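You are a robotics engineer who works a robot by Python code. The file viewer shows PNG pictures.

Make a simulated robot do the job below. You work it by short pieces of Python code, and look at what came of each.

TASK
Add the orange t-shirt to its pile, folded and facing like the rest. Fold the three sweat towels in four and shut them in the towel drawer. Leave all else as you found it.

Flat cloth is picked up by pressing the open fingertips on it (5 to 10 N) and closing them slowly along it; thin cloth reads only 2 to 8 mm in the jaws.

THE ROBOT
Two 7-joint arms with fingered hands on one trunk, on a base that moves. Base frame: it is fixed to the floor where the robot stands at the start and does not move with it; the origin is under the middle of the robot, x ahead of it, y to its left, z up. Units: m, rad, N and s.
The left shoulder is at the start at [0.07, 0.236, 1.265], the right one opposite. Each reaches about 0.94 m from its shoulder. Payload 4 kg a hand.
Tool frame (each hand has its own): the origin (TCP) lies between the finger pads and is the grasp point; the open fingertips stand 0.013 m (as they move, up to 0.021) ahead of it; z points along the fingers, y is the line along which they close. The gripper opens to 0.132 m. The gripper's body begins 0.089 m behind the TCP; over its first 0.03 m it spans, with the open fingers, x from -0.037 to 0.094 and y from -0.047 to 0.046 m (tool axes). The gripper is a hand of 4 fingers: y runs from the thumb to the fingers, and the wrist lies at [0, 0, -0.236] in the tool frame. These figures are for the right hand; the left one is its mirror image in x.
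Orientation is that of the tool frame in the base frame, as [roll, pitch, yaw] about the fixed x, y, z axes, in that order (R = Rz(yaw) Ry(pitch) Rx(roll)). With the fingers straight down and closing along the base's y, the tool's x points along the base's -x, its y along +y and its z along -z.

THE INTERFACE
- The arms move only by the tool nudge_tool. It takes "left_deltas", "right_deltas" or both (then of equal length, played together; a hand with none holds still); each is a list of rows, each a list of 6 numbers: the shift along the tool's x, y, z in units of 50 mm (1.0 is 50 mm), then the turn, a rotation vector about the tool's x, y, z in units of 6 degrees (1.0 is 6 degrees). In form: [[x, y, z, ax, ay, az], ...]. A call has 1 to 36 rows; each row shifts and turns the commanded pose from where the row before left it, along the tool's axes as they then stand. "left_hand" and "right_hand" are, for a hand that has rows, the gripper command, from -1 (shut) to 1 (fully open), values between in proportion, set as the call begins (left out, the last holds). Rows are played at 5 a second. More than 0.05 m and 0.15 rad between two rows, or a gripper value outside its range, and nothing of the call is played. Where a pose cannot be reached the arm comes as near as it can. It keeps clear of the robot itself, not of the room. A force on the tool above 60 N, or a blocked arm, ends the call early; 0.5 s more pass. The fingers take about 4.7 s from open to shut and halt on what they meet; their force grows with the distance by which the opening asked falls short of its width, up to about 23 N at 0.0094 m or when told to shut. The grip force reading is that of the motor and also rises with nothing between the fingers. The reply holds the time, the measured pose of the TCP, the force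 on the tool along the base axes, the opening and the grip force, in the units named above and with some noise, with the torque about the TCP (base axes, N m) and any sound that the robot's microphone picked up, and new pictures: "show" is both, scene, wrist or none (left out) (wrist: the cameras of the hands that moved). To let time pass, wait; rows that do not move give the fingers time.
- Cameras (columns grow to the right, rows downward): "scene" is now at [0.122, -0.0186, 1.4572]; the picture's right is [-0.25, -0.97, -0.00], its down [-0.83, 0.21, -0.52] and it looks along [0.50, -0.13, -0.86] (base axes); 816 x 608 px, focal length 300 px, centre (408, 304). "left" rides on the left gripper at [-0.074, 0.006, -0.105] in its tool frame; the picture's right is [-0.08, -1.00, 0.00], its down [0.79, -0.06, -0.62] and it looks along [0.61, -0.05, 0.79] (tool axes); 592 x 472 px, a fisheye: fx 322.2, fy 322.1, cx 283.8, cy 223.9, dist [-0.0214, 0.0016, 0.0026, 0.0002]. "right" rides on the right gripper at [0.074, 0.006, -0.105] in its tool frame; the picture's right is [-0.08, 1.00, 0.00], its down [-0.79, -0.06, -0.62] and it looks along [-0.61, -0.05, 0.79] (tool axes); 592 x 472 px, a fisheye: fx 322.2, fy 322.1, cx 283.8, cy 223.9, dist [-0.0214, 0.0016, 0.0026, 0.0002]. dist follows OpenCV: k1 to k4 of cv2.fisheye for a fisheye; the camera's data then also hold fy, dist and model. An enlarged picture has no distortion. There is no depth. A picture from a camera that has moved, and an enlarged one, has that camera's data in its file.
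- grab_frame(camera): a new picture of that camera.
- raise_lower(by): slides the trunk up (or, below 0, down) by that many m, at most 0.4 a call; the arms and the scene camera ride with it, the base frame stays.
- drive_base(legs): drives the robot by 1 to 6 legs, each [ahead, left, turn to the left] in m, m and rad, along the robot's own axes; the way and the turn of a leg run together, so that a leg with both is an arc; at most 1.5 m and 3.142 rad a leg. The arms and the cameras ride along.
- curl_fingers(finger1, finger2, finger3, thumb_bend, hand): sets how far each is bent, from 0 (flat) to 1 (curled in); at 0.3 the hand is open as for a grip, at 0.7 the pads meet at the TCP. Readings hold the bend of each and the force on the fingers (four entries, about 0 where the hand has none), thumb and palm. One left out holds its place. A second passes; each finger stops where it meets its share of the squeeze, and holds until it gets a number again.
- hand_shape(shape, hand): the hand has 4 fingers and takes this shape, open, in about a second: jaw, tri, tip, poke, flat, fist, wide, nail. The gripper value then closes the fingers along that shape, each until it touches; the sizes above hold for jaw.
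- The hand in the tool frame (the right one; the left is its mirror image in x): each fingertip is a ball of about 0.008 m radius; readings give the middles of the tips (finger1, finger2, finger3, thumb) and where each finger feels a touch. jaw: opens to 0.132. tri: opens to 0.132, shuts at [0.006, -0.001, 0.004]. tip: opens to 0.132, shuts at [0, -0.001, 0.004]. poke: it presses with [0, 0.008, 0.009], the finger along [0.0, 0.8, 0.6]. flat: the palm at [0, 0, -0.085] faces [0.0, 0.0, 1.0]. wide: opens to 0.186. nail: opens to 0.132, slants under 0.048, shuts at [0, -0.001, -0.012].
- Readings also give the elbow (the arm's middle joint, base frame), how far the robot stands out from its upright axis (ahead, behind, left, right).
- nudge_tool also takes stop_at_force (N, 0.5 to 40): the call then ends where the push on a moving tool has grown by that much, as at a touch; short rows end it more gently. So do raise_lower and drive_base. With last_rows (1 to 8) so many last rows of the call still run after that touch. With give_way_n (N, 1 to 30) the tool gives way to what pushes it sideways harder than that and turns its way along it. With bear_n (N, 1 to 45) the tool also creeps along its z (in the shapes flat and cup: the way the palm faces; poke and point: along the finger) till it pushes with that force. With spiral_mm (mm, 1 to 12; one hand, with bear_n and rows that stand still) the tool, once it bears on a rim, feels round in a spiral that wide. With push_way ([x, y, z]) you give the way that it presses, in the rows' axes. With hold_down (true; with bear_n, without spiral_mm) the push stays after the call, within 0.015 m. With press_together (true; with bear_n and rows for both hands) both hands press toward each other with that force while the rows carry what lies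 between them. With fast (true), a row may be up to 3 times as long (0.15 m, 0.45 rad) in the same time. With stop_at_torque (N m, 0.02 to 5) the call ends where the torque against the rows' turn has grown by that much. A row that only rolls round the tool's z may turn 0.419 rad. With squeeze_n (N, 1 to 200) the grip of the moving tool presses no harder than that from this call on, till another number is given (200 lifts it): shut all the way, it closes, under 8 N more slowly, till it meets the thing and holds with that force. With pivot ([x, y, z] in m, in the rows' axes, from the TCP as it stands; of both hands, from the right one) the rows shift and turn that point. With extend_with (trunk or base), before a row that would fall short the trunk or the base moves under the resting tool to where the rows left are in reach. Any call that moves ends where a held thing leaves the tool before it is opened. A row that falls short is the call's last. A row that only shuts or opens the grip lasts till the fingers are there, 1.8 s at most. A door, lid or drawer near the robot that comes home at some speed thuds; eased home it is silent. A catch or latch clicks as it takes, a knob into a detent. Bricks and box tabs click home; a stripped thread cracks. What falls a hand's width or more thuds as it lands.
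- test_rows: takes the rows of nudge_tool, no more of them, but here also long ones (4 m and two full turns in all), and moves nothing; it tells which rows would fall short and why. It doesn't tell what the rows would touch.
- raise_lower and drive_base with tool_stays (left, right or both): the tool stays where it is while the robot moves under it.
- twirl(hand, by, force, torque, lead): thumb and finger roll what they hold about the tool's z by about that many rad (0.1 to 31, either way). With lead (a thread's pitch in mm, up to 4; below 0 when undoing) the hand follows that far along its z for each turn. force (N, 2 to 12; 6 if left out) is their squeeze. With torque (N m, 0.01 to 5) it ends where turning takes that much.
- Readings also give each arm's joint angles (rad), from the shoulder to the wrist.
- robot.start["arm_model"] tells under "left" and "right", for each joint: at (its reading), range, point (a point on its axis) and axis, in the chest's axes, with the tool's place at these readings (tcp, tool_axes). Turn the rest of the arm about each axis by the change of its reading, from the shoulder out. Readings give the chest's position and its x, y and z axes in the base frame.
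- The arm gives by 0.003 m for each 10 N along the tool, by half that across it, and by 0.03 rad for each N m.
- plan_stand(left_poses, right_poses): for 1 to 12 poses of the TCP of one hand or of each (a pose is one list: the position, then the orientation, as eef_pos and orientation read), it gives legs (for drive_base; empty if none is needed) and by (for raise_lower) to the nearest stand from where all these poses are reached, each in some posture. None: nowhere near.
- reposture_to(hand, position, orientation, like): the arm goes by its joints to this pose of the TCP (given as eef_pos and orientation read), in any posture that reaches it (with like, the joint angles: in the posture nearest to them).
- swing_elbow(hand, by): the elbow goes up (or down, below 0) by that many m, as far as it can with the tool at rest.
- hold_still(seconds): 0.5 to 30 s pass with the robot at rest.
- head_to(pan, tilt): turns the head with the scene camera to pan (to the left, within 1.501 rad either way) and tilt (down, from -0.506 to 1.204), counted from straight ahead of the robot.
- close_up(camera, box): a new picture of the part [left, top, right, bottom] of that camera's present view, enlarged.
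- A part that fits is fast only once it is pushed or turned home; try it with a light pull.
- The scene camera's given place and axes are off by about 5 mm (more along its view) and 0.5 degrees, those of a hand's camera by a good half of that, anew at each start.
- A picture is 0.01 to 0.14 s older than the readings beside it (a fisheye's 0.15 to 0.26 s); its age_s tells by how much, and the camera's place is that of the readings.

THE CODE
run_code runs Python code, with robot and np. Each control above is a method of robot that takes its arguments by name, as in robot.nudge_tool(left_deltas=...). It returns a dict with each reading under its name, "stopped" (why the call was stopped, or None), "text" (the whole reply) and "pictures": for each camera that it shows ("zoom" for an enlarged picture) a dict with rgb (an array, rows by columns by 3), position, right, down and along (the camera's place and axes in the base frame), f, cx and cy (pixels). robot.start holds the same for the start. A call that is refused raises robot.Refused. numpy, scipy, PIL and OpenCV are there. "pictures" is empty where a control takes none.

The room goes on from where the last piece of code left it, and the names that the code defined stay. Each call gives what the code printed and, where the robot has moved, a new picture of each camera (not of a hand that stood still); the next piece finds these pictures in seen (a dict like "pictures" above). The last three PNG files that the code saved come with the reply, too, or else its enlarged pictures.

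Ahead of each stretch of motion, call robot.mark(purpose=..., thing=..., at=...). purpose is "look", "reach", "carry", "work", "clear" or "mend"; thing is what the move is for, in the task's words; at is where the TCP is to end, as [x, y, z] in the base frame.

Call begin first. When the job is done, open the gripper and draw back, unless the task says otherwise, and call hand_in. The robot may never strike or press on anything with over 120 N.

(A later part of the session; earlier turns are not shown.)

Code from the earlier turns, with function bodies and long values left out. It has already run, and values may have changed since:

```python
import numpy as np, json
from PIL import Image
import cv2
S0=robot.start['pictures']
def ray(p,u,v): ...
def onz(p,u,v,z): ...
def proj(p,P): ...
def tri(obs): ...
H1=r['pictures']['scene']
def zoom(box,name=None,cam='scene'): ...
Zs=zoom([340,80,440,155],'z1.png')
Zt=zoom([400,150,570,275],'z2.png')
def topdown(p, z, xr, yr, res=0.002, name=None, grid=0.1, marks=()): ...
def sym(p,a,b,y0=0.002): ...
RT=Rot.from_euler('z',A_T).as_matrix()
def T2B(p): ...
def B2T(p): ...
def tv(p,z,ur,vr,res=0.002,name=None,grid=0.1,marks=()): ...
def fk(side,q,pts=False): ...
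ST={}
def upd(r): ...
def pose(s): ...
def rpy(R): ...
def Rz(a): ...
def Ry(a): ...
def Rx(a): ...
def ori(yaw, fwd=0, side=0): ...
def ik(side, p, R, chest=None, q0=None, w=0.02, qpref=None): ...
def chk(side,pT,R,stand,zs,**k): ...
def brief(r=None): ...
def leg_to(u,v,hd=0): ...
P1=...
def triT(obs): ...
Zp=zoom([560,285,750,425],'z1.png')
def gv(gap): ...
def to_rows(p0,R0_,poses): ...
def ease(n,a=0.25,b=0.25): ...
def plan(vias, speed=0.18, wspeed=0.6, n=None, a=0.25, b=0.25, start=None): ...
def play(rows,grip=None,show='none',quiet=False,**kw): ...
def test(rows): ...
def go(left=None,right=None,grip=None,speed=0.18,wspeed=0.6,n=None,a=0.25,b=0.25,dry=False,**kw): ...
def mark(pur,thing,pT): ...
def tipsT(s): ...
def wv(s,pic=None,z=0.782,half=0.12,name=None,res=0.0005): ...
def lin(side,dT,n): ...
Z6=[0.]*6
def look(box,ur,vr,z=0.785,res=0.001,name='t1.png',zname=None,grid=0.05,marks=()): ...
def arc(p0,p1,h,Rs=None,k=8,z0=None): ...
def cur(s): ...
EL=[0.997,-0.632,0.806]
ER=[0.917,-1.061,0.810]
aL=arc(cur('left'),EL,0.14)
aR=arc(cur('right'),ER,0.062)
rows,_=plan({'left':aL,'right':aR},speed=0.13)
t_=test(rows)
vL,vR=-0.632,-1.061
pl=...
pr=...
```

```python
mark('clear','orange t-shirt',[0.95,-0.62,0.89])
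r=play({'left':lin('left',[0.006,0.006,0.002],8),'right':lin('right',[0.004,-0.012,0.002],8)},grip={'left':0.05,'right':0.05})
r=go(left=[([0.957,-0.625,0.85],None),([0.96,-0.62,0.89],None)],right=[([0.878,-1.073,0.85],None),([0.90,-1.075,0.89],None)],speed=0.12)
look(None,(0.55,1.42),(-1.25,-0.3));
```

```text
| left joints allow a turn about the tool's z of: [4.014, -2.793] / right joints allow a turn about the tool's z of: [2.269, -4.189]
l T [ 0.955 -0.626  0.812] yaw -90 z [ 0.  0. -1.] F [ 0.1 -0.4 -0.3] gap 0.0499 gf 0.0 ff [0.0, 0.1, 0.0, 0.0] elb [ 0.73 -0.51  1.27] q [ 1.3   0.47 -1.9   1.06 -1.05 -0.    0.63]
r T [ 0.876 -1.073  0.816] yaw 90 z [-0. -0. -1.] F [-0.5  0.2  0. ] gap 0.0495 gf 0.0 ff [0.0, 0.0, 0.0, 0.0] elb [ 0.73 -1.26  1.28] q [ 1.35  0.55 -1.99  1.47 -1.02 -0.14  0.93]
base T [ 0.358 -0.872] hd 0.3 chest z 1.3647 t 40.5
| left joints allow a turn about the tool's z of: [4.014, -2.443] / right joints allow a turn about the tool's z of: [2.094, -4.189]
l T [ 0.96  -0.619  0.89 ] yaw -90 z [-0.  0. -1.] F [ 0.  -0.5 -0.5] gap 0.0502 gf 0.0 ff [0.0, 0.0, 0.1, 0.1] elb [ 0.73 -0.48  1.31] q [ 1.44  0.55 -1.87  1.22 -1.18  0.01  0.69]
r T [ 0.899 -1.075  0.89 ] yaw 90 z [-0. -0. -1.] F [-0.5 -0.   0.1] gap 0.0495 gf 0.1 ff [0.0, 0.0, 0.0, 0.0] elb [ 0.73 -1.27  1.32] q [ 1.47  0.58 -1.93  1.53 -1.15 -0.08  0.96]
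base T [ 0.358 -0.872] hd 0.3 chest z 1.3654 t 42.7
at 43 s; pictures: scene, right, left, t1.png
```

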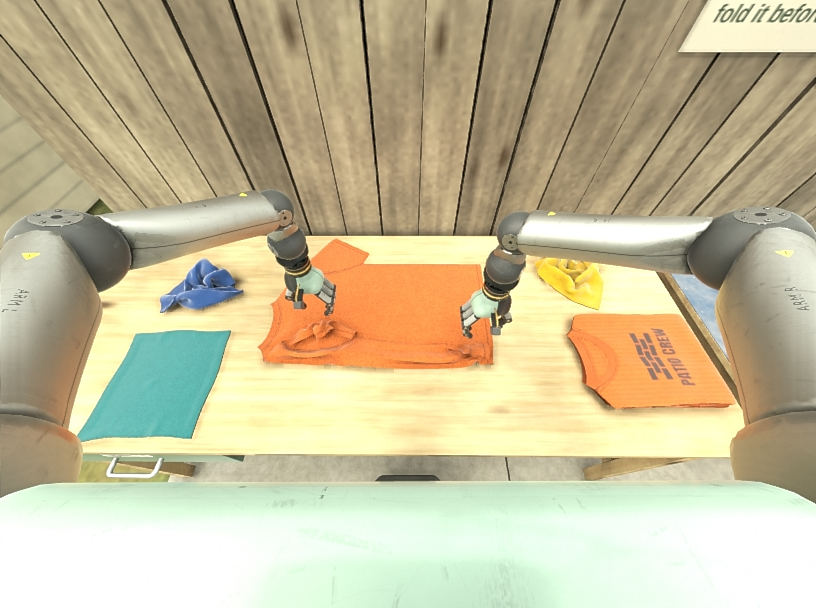

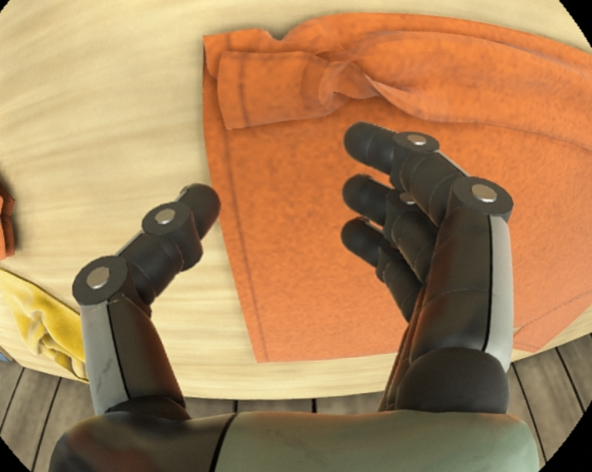

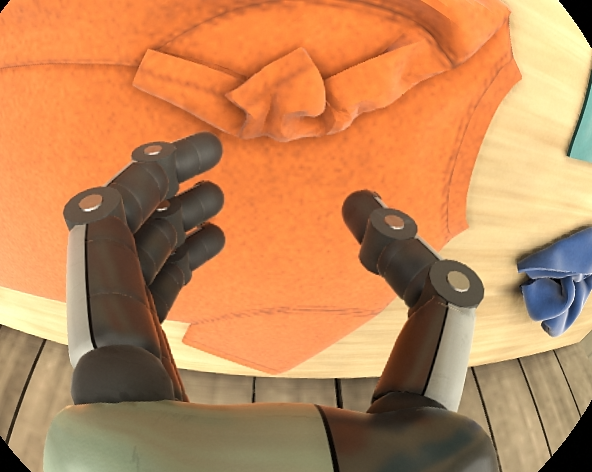

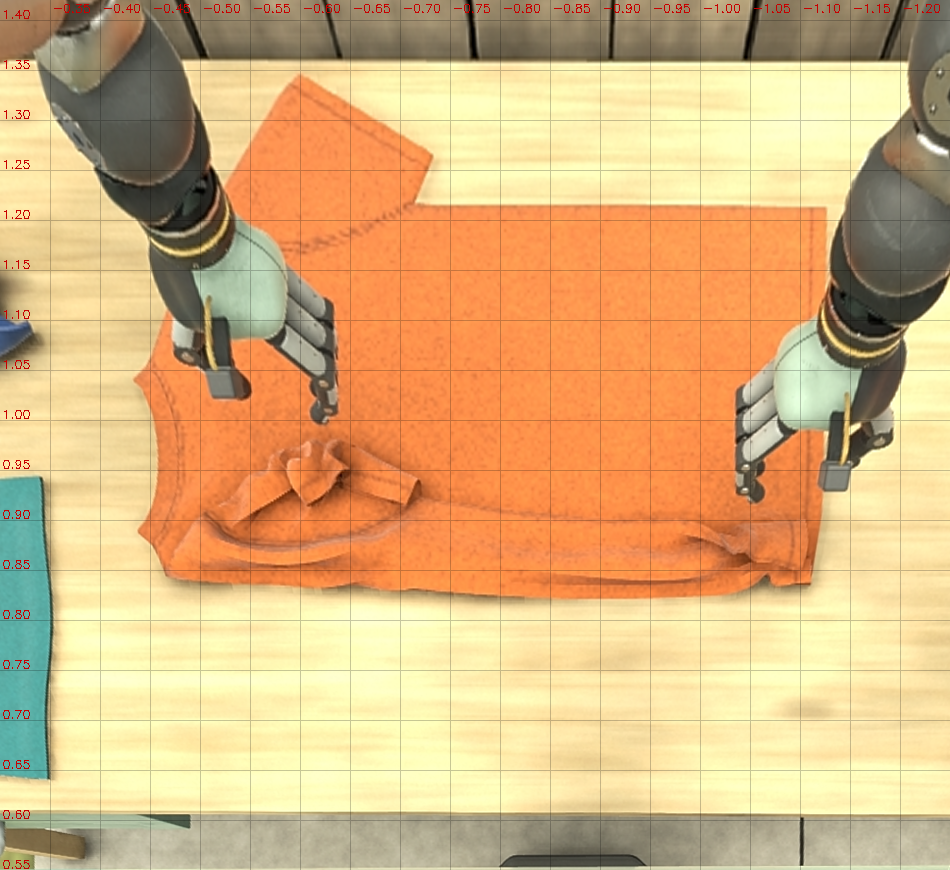

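```python
print('sign',triT([(Zs,171,436),(P1,679,51.5)]))
Zf=zoom([300,150,520,290],'z1.png')
# plank gaps: vertical lines seen from two stands
def vline(p,a,b):
    o,d1=ray(p,*a);_,d2=ray(p,*b); n=np.cross(d1,d2); d=np.cross(n,[0,0,1.]); 
    d=(d1+d2)[:2]; return B2T(o)[:2],(RT.T@np.r_[d,0])[:2]/np.linalg.norm(d)
for nm,p in(('S0',S0['scene']),('P1',P1),('H1',H1)):
    out=[]
    for uf in(1.40,):
        vs=np.arange(0.3,-1.6,-0.002);zs=np.arange(1.3,0.8,-0.002)
        V,Zg=np.meshgrid(vs,zs);P=np.stack([np.full(V.size,uf),V.ravel(),Zg.ravel()],1)@RT.T
        uv=proj(p,P).astype(np.float32); im=cv2.remap(np.ascontiguousarray(p['rgb']),uv[:,0].reshape(V.shape),uv[:,1].reshape(V.shape),cv2.INTER_LINEAR)
    globals()['F_'+nm]=im
Image.fromarray(np.vstack([F_S0,F_P1,F_H1])).save('z2.png')
```

```text
sign (array([ 1.3875, -1.516 ,  1.3298]), array([0.0017, 0.0017]))
at 43 s; pictures: z1.png, z2.png
```

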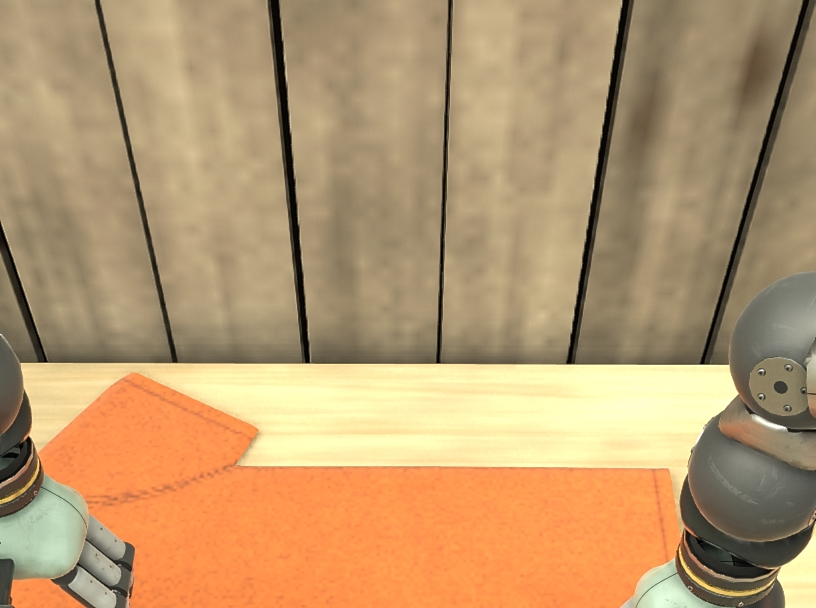

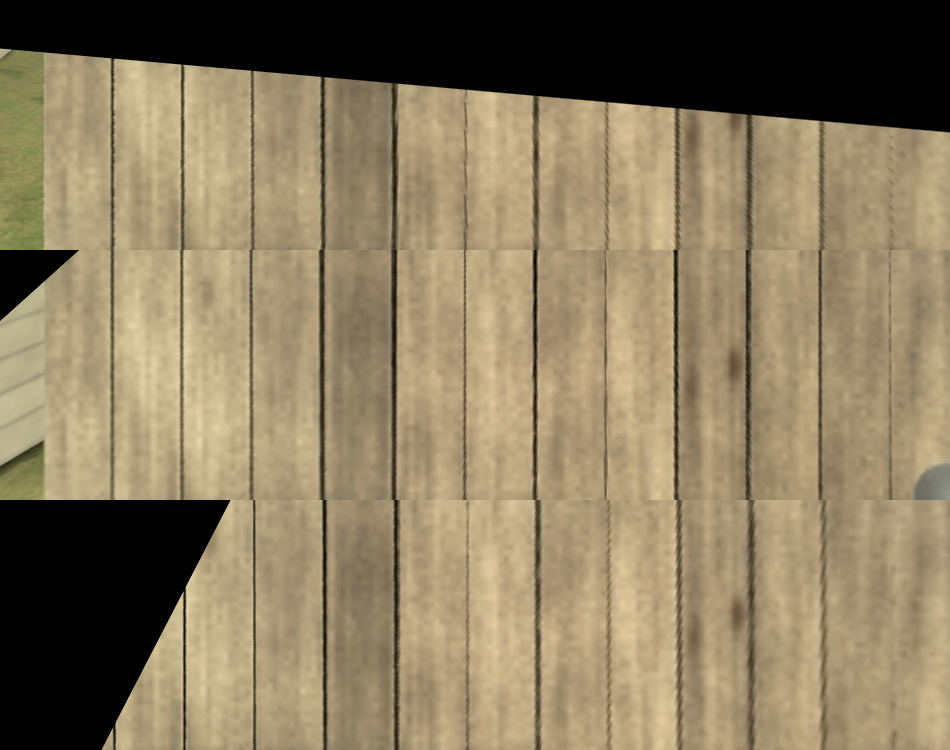

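```python
import re
_b=brief
def brief(r=None):
    if r is not None:
        r=dict(r); r['text']='\n'.join(l for l in r['text'].split('\n') if 'joints allow a turn' not in l)
    _b(r)
GL=[1.308,-0.600];GR=[1.184,-1.103]
mark('reach','orange t-shirt',GL+[0.80])
brief(robot.raise_lower(by=-0.09,tool_stays='both'))
r=robot.drive_base(legs=[leg_to(0.57,-0.86)]); brief(r)
rows,_=plan({'left':[([1.27,-0.603,0.875],ori(-20)),(GL+[0.825],ori(0))],'right':[([1.165,-1.09,0.875],ori(20)),(GR+[0.825],ori(0))]})
t_=test(rows)
```

```text
l T [ 0.96  -0.619  0.89 ] yaw -90 z [-0.  0. -1.] F [ 0.3 -0.3 -0.3] gap 0.0502 gf 0.0 ff [0.0, 0.0, 0.0, 0.0] elb [ 0.73 -0.46  1.27] q [ 1.6   0.61 -1.84  1.36 -1.32  0.07  0.76]
r T [ 0.9   -1.074  0.89 ] yaw 90 z [-0. -0. -1.] F [-0.2  0.   0.2] gap 0.0495 gf 0.2 ff [0.0, 0.0, 0.0, 0.0] elb [ 0.73 -1.29  1.28] q [ 1.63  0.63 -1.88  1.66 -1.3   0.02  1.04]
base T [ 0.358 -0.872] hd 0.3 chest z 1.2732 t 44.8
l T [ 1.176 -0.61   0.889] yaw -90 z [-0. -0. -1.] F [-0.1 -0.4 -0.2] gap 0.0502 gf 0.0 ff [0.0, 0.0, 0.0, 0.0] elb [ 0.94 -0.45  1.27] q [ 1.59  0.61 -1.84  1.36 -1.32  0.07  0.76]
r T [ 1.113 -1.064  0.889] yaw 90 z [-0. -0. -1.] F [-0.5  0.4  0. ] gap 0.0495 gf 0.0 ff [0.0, 0.1, 0.1, 0.1] elb [ 0.94 -1.28  1.28] q [ 1.63  0.63 -1.88  1.66 -1.3   0.02  1.03]
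base T [ 0.572 -0.862] hd 0.1 chest z 1.2733 t 47.2
TEST 17 rows: left hand would fall short: row 15, 16, 17 (row 15: joint 3 at its end (1 is at the shoulder); short by 0.009 m and 0.035 rad; another posture of the arm reaches the last pose; with extend_with the robot looks for a place from which the rows are in reach)
left fingertips at the last pose, as now bent (base frame): [[1.409, -0.445, 0.821], [1.406, -0.422, 0.821], [1.403, -0.399, 0.821], [1.339, -0.431, 0.822]]
right fingertips at the last pose, as now bent (base frame): [[1.345, -0.915, 0.821], [1.348, -0.938, 0.821], [1.351, -0.961, 0.82], [1.281, -0.946, 0.822]]
at 47 s; pictures: scene, right, left
```

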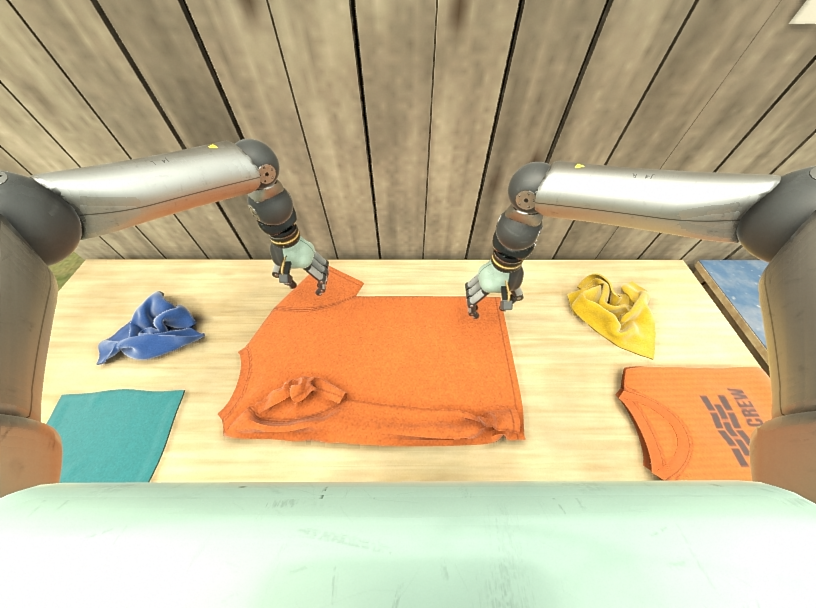

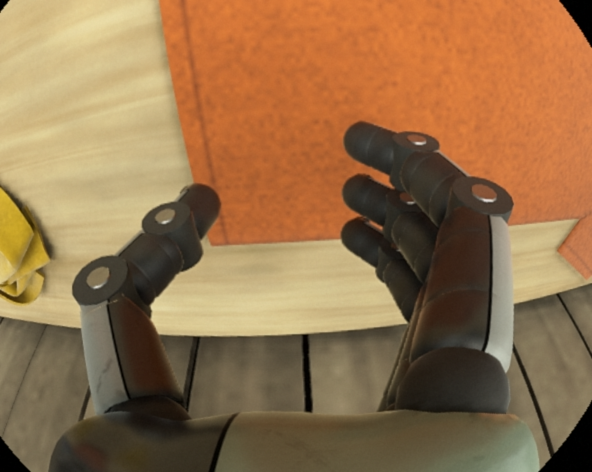

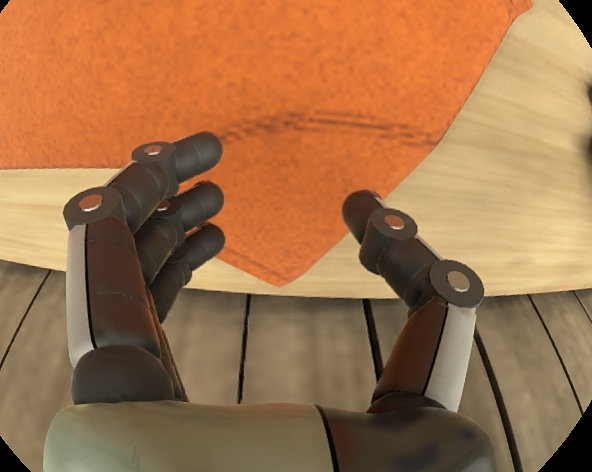

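```python
r=robot.drive_base(legs=[[0.042,0,0]]); brief(r)
V={'left':[([1.285,-0.603,0.87],ori(-20)),(GL+[0.825],ori(0))],'right':[([1.175,-1.09,0.87],ori(20)),(GR+[0.825],ori(0))]}
V2={'left':V['left']+[(GL+[0.79],None)],'right':V['right']+[(GR+[0.79],None)]}
t_=test(plan(V2)[0])
if 'every row is in reach' in t_['text']:
    r=play(plan(V)[0],grip={'left':0.032,'right':0.032})
    for s in('left','right'): wv(s,robot.grab_frame(camera=s)['pictures'][s],z=0.785,half=0.09)
```

```text
l T [ 1.218 -0.61   0.89 ] yaw -90 z [ 0. -0. -1.] F [-0.1 -0.3 -0.1] gap 0.0502 gf 0.0 ff [0.0, 0.1, 0.1, 0.0] elb [ 0.99 -0.45  1.27] q [ 1.6   0.61 -1.84  1.36 -1.32  0.07  0.76]
r T [ 1.155 -1.065  0.889] yaw 90 z [-0. -0. -1.] F [-0.2 -0.1  0.4] gap 0.0495 gf 0.2 ff [0.0, 0.1, 0.0, 0.0] elb [ 0.98 -1.28  1.28] q [ 1.63  0.63 -1.88  1.66 -1.3   0.02  1.04]
base T [ 0.615 -0.862] hd -0.1 chest z 1.2734 t 48.7
TEST 19 rows: every row is in reach
left fingertips at the last pose, as now bent (base frame): [[1.409, -0.446, 0.785], [1.406, -0.423, 0.785], [1.403, -0.4, 0.785], [1.339, -0.432, 0.786]]
right fingertips at the last pose, as now bent (base frame): [[1.345, -0.915, 0.786], [1.348, -0.938, 0.786], [1.351, -0.96, 0.785], [1.282, -0.946, 0.787]]
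l T [ 1.31  -0.6    0.825] yaw 0 z [-0.   -0.01 -1.  ] F [ 0.2 -0.5 -0.2] gap 0.0326 gf 0.1 ff [0.1, 0.1, 0.0, 0.0] elb [ 1.02 -0.6   1.21] q [ 1.44  0.16 -2.08  0.41 -1.21  0.43  1.94]
r T [ 1.184 -1.103  0.826] yaw 0 z [-0.  0. -1.] F [-0.3  0.1  0.1] gap 0.031 gf 0.1 ff [0.0, 0.0, 0.0, 0.1] elb [ 0.98 -1.27  1.25] q [ 1.53  0.62 -1.93  1.45 -1.18  0.01  2.41]
base T [ 0.615 -0.862] hd -0.1 chest z 1.2735 t 53.4
at 53 s; pictures: scene, right, left, left_td.png, right_td.png
```

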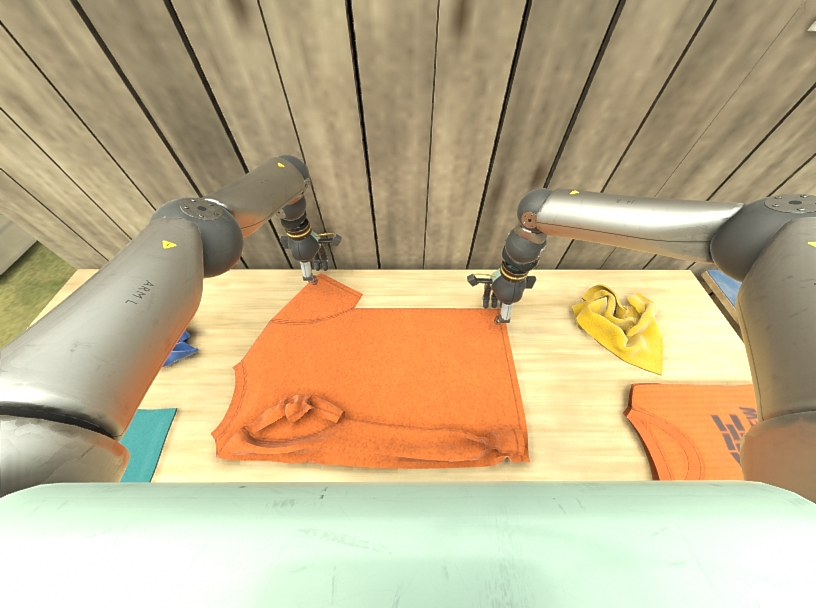

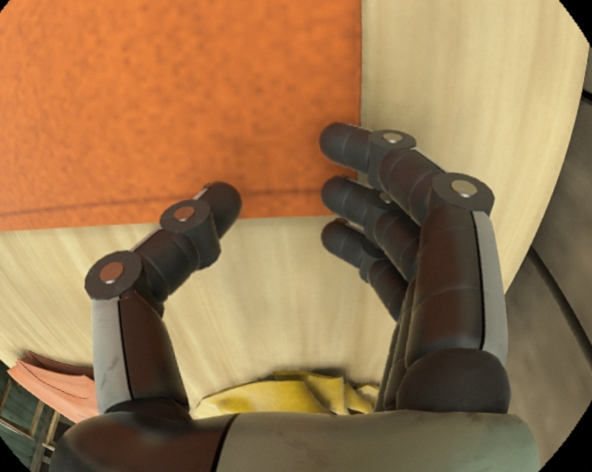

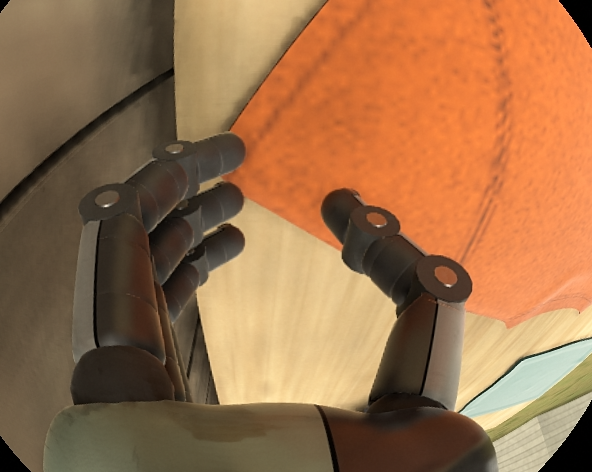

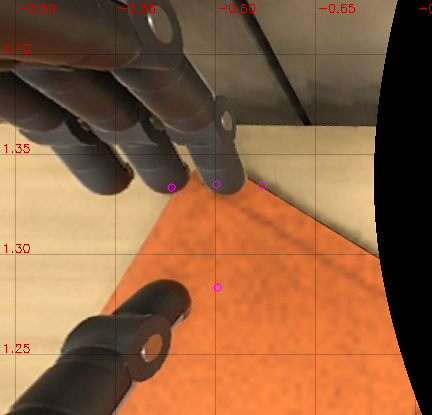

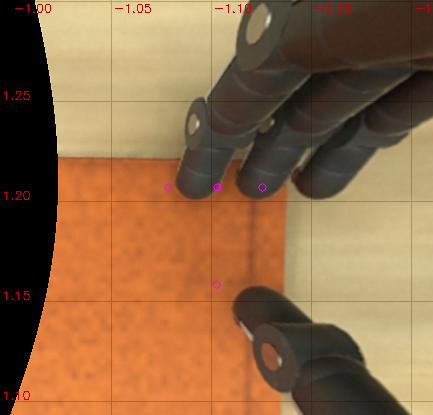

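```python
def press(targets,N=7,extra=3):
    # targets: side -> (u,v,z just above touch)
    r=play({s:lin(s,np.array(t)-cur(s),4) for s,t in targets.items()},quiet=True)
    for k in range(3):
        r=play({s:[Z6]*extra for s in targets},bear_n=N,quiet=True)
        if all(ST[s+'_contact_force'][2]>0.6*N for s in targets): break
    brief(r); return r
press({'left':[1.311,-0.601,0.799],'right':[1.190,-1.110,0.803]});
r=play({'left':lin('left',[-0.013,0,0],6)+[Z6]*3,'right':lin('right',[-0.013,0,0],6)+[Z6]*3},grip={'left':0.0005,'right':0.0005},bear_n=7)
print(ST['left_fingertips'],ST['right_fingertips'])
```

```text
l T [ 1.311 -0.601  0.793] yaw 0 z [ 0.   -0.01 -1.  ] F [-0.2 -0.6  7.4] gap 0.0328 gf 0.0 ff [0.0, 0.0, 0.0, 0.1] elb [ 1.02 -0.62  1.18] q [ 1.37  0.08 -2.33  0.3  -1.06  0.64  2.05]
r T [ 1.191 -1.111  0.801] yaw 0 z [ 0.  0. -1.] F [-0.   0.4  6.4] gap 0.0315 gf 0.1 ff [0.0, 0.0, 0.1, 0.0] elb [ 0.98 -1.27  1.23] q [ 1.48  0.6  -1.94  1.37 -1.13  0.    2.36]
base T [ 0.615 -0.862] hd -0.1 chest z 1.2735 t 55.9
l T [ 1.298 -0.601  0.794] yaw 0 z [ 0.  0. -1.] F [-0.1 -0.9  6.9] gap 0.0 gf 23.1 ff [0.0, 0.1, 0.0, 0.1] elb [ 1.02 -0.59  1.2 ] q [ 1.38  0.19 -1.98  0.44 -1.19  0.3   1.93]
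r T [ 1.177 -1.11   0.8  ] yaw 0 z [-0.  0. -1.] F [-1.1  0.7  6.3] gap 0.0 gf 22.9 ff [0.0, 0.0, 0.0, 0.0] elb [ 0.98 -1.28  1.23] q [ 1.48  0.62 -1.94  1.43 -1.14 -0.02  2.38]
base T [ 0.615 -0.862] hd -0.1 chest z 1.2733 t 58.2
[[-0.0232, 0.0017, 0.0042], [0.0001, 0.0081, 0.0058], [0.0234, -0.0004, 0.0046], [-0.0004, -0.0098, 0.004]] [[0.0235, -0.001, 0.0035], [-0.0002, 0.0084, 0.0059], [-0.0232, -0.0024, 0.0023], [-0.0001, -0.0098, 0.0029]]
at 59 s; pictures: scene, right, left
```

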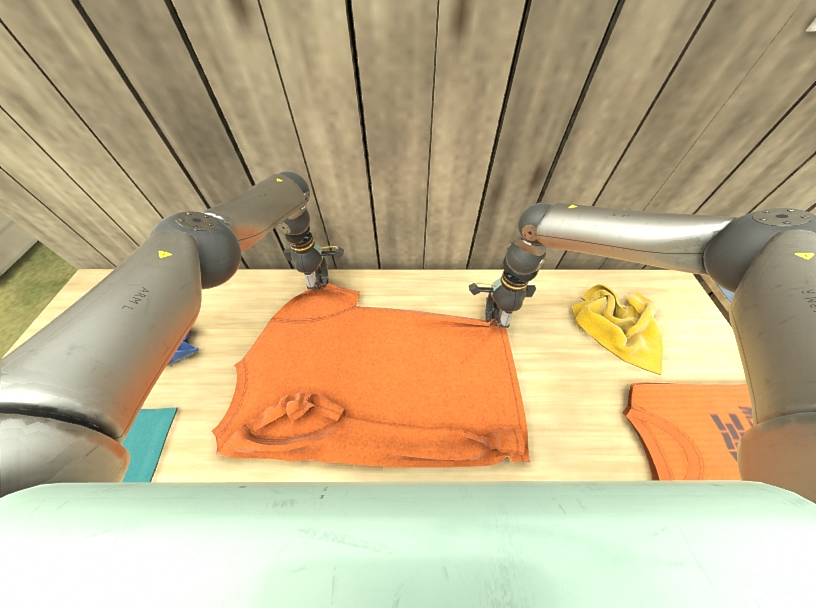

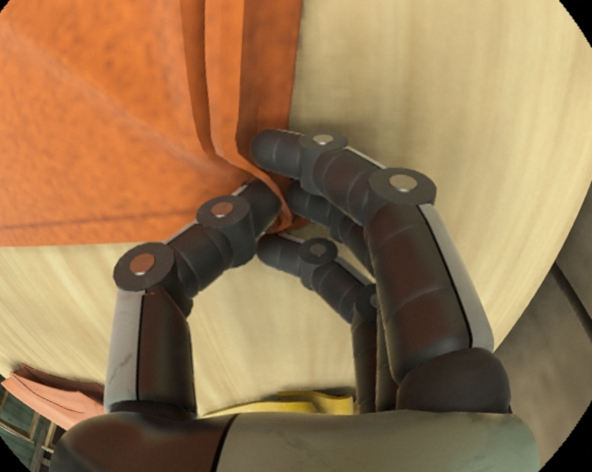

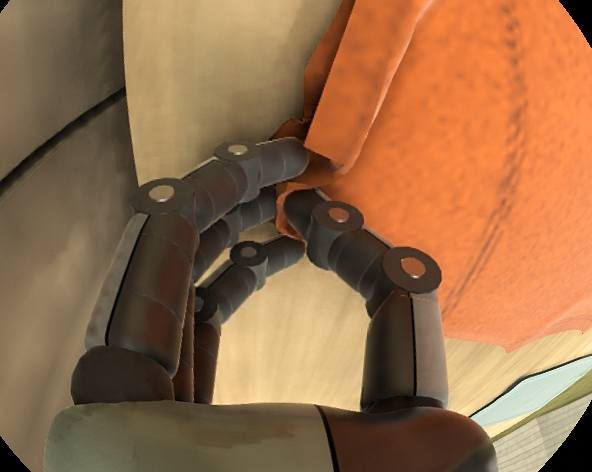

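```python
EL=[0.918,-0.606,0.828];ER=[1.036,-1.110,0.814]
for tl in (18,8,0):
    aL=arc(cur('left'),EL,0.155,lambda f:ori(-15*f,tl*f));aR=arc(cur('right'),ER,0.06,lambda f:ori(0,18*f))
    rows,_=plan({'left':aL,'right':aR},speed=0.14)
    t_=test(rows)
    if 'every row is in reach' in t_['text']:
        mark('work','orange t-shirt',EL)
        r=play(rows); look(None,(0.75,1.42),(-1.25,-0.3)); break
```

```text
TEST 24 rows: left hand would fall short: row 18, 19, 20 (row 18: joint 4, 5 at its end (1 is at the shoulder); short by 0.025 m and 0.017 rad; another posture of the arm reaches the last pose; with extend_with the robot looks for a place from which the rows are in reach)
left fingertips at the last pose, as now bent (base frame): [[0.976, -0.504, 0.821], [0.997, -0.483, 0.822], [0.978, -0.458, 0.824], [0.979, -0.481, 0.818]]
right fingertips at the last pose, as now bent (base frame): [[1.166, -0.945, 0.808], [1.18, -0.967, 0.808], [1.166, -0.992, 0.809], [1.162, -0.969, 0.806]]
TEST 24 rows: every row is in reach
left fingertips at the last pose, as now bent (base frame): [[0.975, -0.504, 0.823], [0.996, -0.483, 0.82], [0.977, -0.458, 0.825], [0.978, -0.481, 0.82]]
right fingertips at the last pose, as now bent (base frame): [[1.166, -0.945, 0.808], [1.18, -0.967, 0.808], [1.166, -0.992, 0.809], [1.162, -0.969, 0.806]]
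l T [ 0.915 -0.604  0.825] yaw -15 z [ 0.14 -0.01 -0.99] F [ 0.  -0.7  0.1] gap 0.0 gf 23.0 ff [0.1, 0.1, 0.0, 0.0] elb [ 0.87 -0.33  1.24] q [ 1.49  1.08 -2.13  2.46 -1.12 -0.64  2.57]
r T [ 1.035 -1.11   0.812] yaw -0 z [ 0.31 -0.   -0.95] F [-0.2  0.4  0. ] gap 0.0 gf 22.9 ff [0.1, 0.0, 0.0, 0.1] elb [ 0.89 -1.37  1.23] q [ 1.41  1.   -2.    2.21 -1.   -0.68  2.64]
base T [ 0.615 -0.862] hd -0.1 chest z 1.2713 t 64.2
at 64 s; pictures: scene, right, left, t1.png
```

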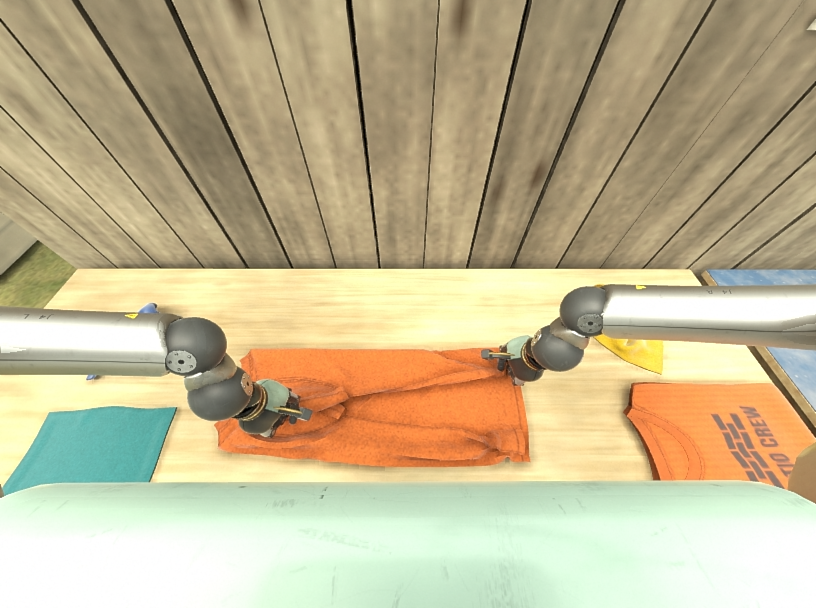

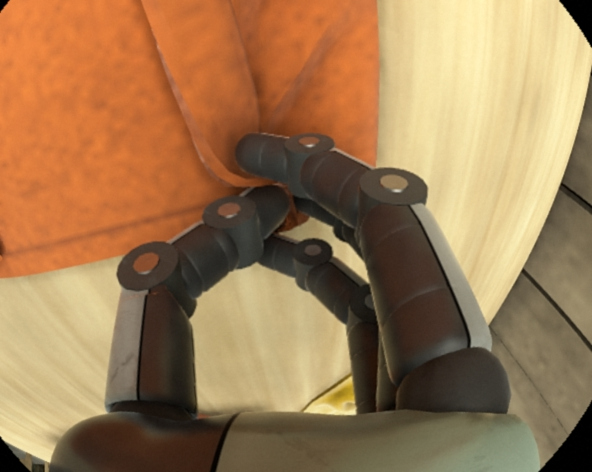

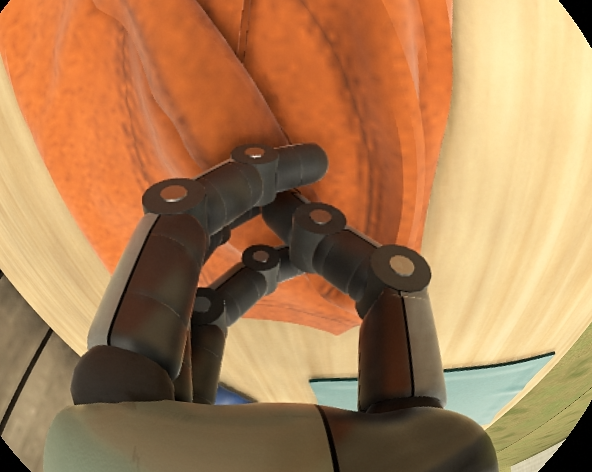

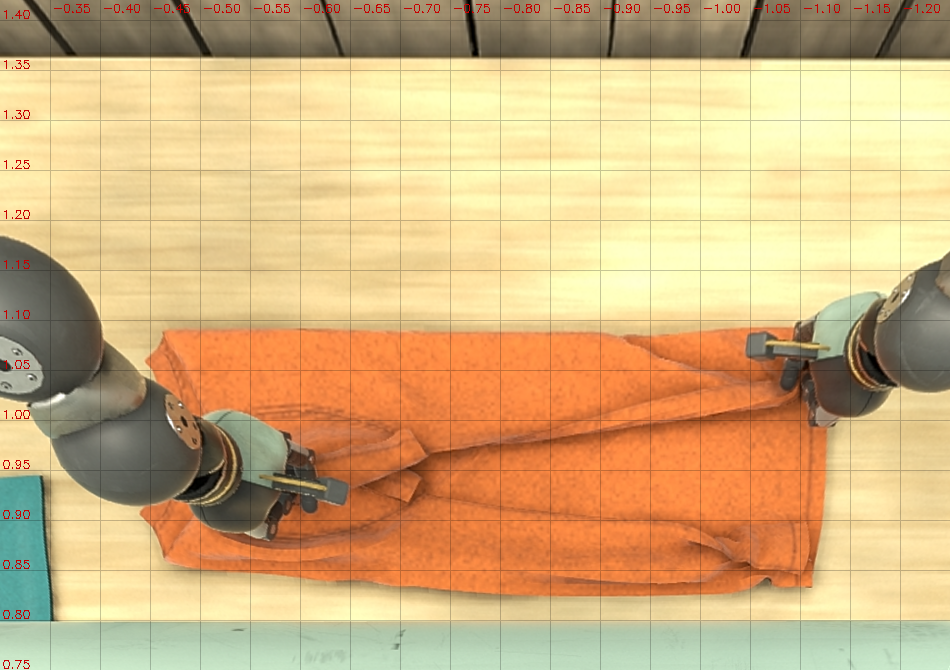

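```python
v=-0.60
pl=[([0.98,v,0.905],ori(-15,0)),([1.09,v,0.945],ori(-10,0)),([1.19,v,0.905],None),([1.225,v,0.87],None),([1.13,v,0.925],None),([1.03,v,0.895],ori(-12,8)),([0.968,v,0.828],ori(-15,12))]
rows,_=plan({'left':pl},speed=0.18)
t_=test(rows)
if 'every row is in reach' in t_['text']:
    mark('mend','orange t-shirt',pl[-1][0])
    r=play(rows); look(None,(0.75,1.2),(-1.25,-0.3));
```

```text
TEST 25 rows: every row is in reach
left fingertips at the last pose, as now bent (base frame): [[1.026, -0.493, 0.824], [1.052, -0.472, 0.822], [1.029, -0.447, 0.827], [1.036, -0.471, 0.826]]
l T [ 0.968 -0.6    0.828] yaw -15 z [ 0.21  0.01 -0.98] F [ 0.2 -0.7  0.2] gap 0.0 gf 23.0 ff [0.1, 0.1, 0.1, 0.0] elb [ 0.88 -0.34  1.25] q [ 1.53  1.05 -2.13  2.37 -1.07 -0.63  2.5 ]
r T [ 1.036 -1.109  0.812] yaw -0 z [ 0.31 -0.   -0.95] F [ 0.1  0.4 -0.2] gap 0.0 gf 22.8 ff [0.0, 0.0, 0.0, 0.0] elb [ 0.89 -1.37  1.23] q [ 1.41  0.99 -2.    2.21 -0.99 -0.68  2.64]
base T [ 0.615 -0.862] hd -0.1 chest z 1.274 t 69.7
at 70 s; pictures: scene, left, t1.png
```

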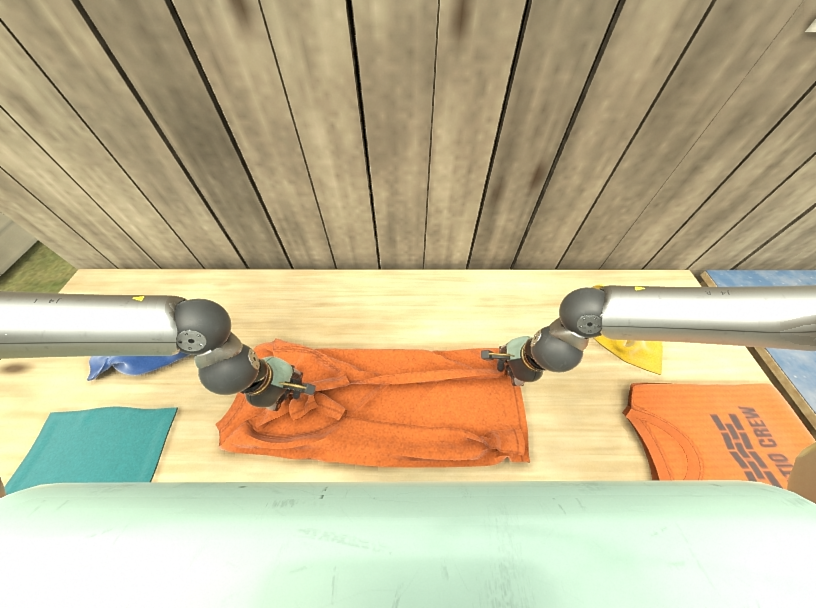

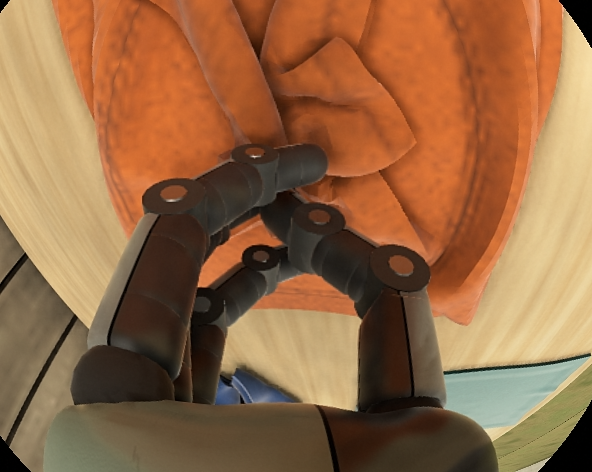

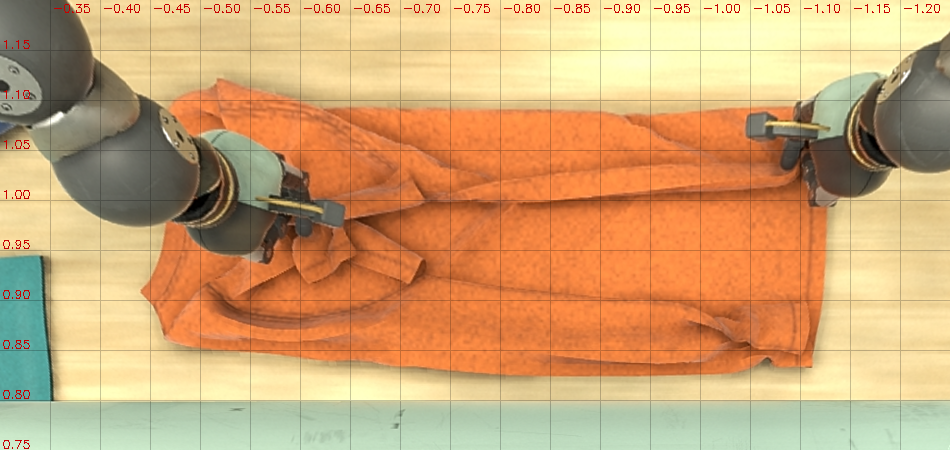

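```python
mark('work','orange t-shirt',[0.945,-0.604,0.828])
r=go(left=[([0.946,-0.606,0.828],None)],speed=0.06,quiet=True)
mark('clear','orange t-shirt',[0.95,-0.55,0.91])
r=play({'left':lin('left',[-0.012,0,0.002],7),'right':lin('right',[-0.012,0,0.002],7)},grip={'left':0.036,'right':0.036},quiet=True)
r=go(left=[([0.935,-0.606,0.86],None),([0.98,-0.50,0.91],ori(-45))],right=[([1.022,-1.11,0.85],None),([1.03,-1.16,0.90],ori(30))],speed=0.15)
look(None,(0.75,1.2),(-1.25,-0.3),zname='z1.png');
```

```text
l T [ 0.981 -0.5    0.91 ] yaw -45 z [-0. -0. -1.] F [-0.2 -0.6 -0.1] gap 0.0356 gf 0.1 ff [0.0, 0.0, 0.1, 0.0] elb [ 0.79 -0.3   1.27] q [ 1.52  1.35 -1.69  2.24 -1.44 -0.11  1.67]
r T [ 1.03 -1.16  0.9 ] yaw 30 z [-0.   -0.01 -1.  ] F [-0.2  0.1  0.2] gap 0.0367 gf 0.1 ff [0.0, 0.1, 0.0, 0.0] elb [ 0.88 -1.38  1.3 ] q [ 1.75  1.05 -2.01  2.14 -1.29 -0.08  2.12]
base T [ 0.615 -0.862] hd -0.1 chest z 1.2738 t 76.1
at 76 s; pictures: scene, right, left, z1.png, t1.png
```

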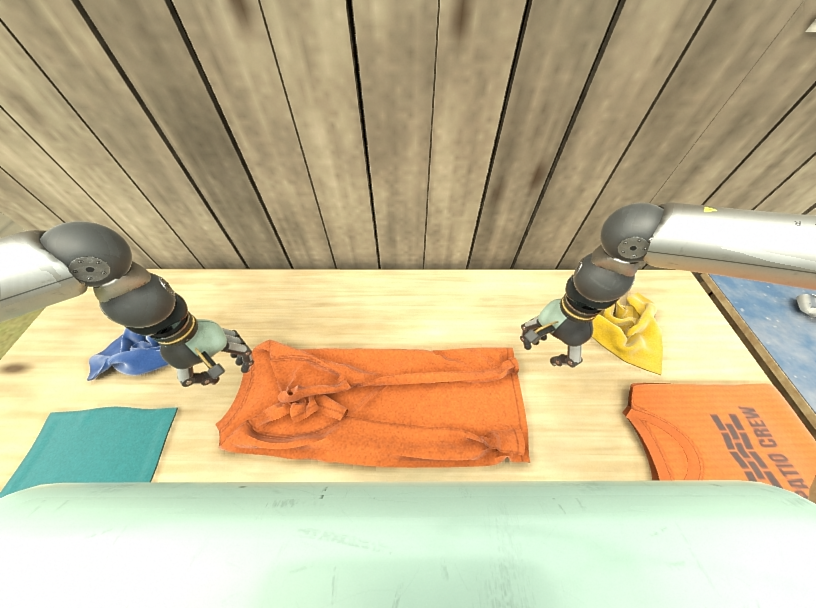

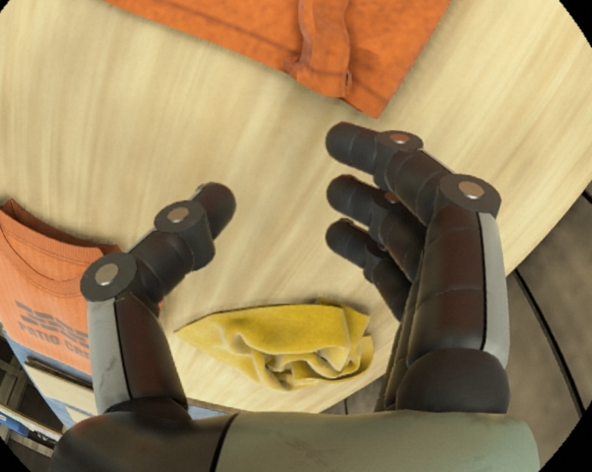

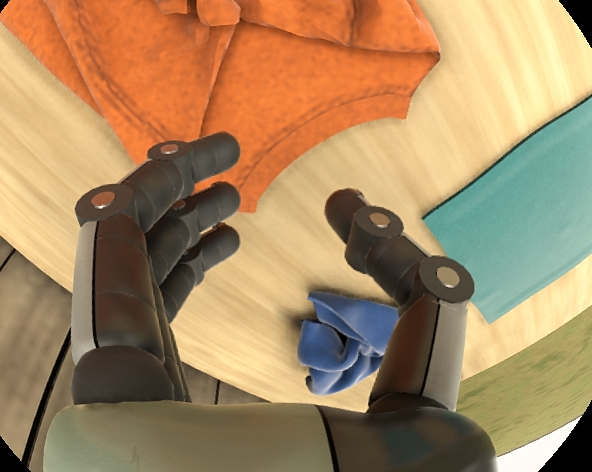

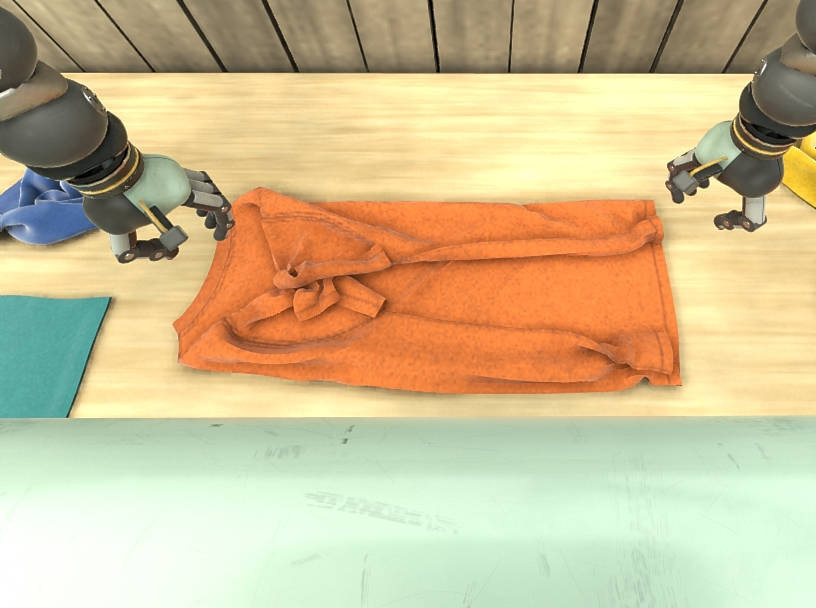

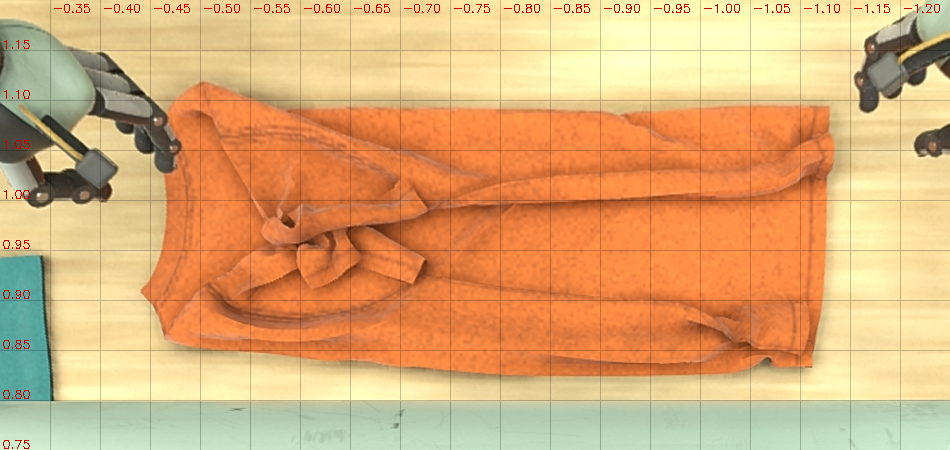

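```python
Zp2=zoom([610,370,816,490],'z1.png')
Wl=robot.grab_frame(camera='left')['pictures']['left']
tv(Wl,0.787,(0.8,1.18),(-0.72,-0.38),0.0005,'t1.png',grid=0.05)
print('leg foot',B2T(onz(S0['scene'],630,273,0)),B2T(onz(H1,470,347,0)), 'left leg',B2T(onz(S0['scene'],337,384,0)))
print('pile print corner',triT([(Zp,296,210),(Zt,141,439)]))
```

```text
leg foot [ 0.64029099 -1.69268186  0.        ] [ 0.63400072 -1.67972702  0.        ] left leg [0.64070671 0.13137366 0.        ]
pile print corner (array([ 0.9168, -1.5079,  0.8133]), array([0.0016, 0.0016]))
at 76 s; pictures: z1.png, t1.png
```

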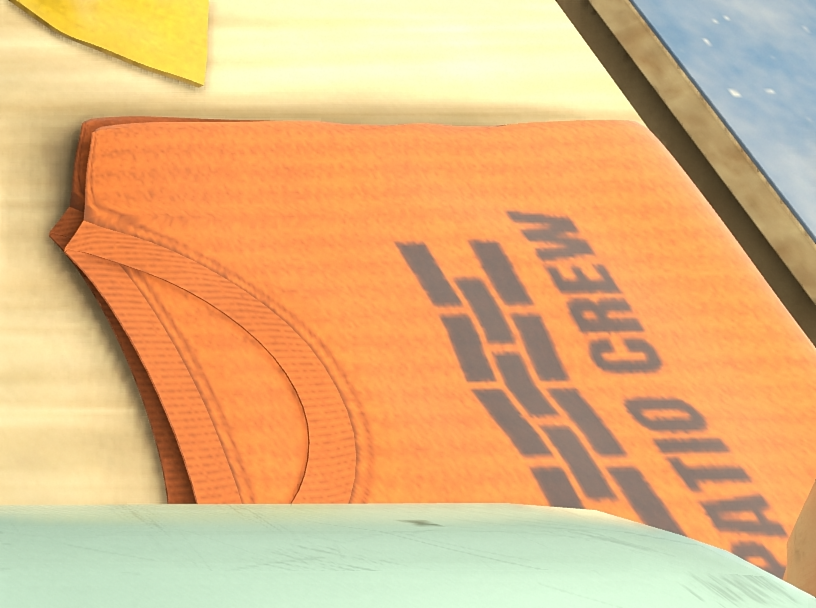

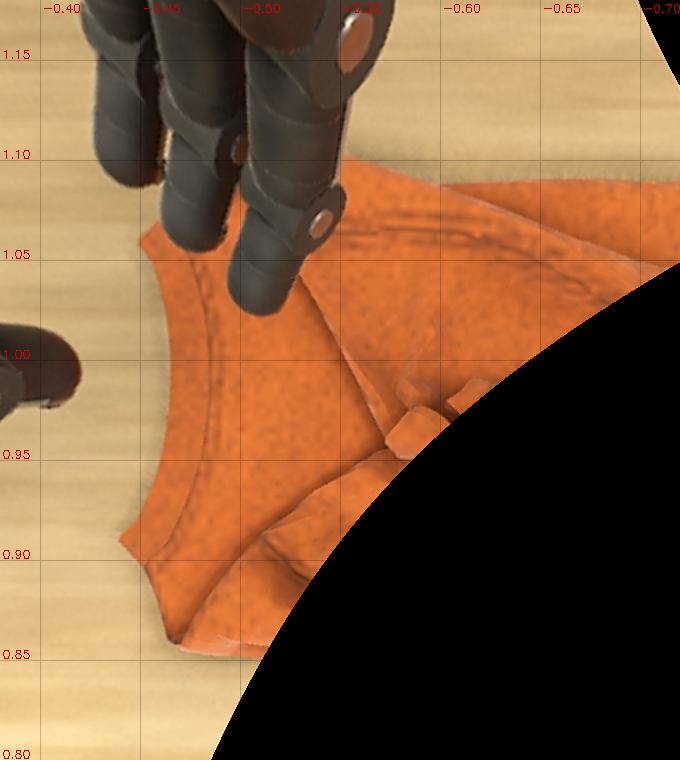

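```python
print('print corner',triT([(Zp,296,210),(Zp2,396,242),(Zt,141,439)]))
print('far collar tip',triT([(Zp2,65,252),(Zt,34,464)]))
tv([Zp,Zp2],0.815,(0.66,1.05),(-1.75,-1.28),0.0006,'t1.png',grid=0.05)
tv([Zp],0.815,(0.66,1.05),(-1.75,-1.28),0.0006,'t2.png',grid=0.05);
```

```text
print corner (array([ 0.9193, -1.5107,  0.8111]), array([0.0013, 0.0013, 0.0024]))
far collar tip (array([ 0.9068, -1.2818,  0.8673]), array([0.009, 0.009]))
at 76 s; pictures: t1.png, t2.png
```

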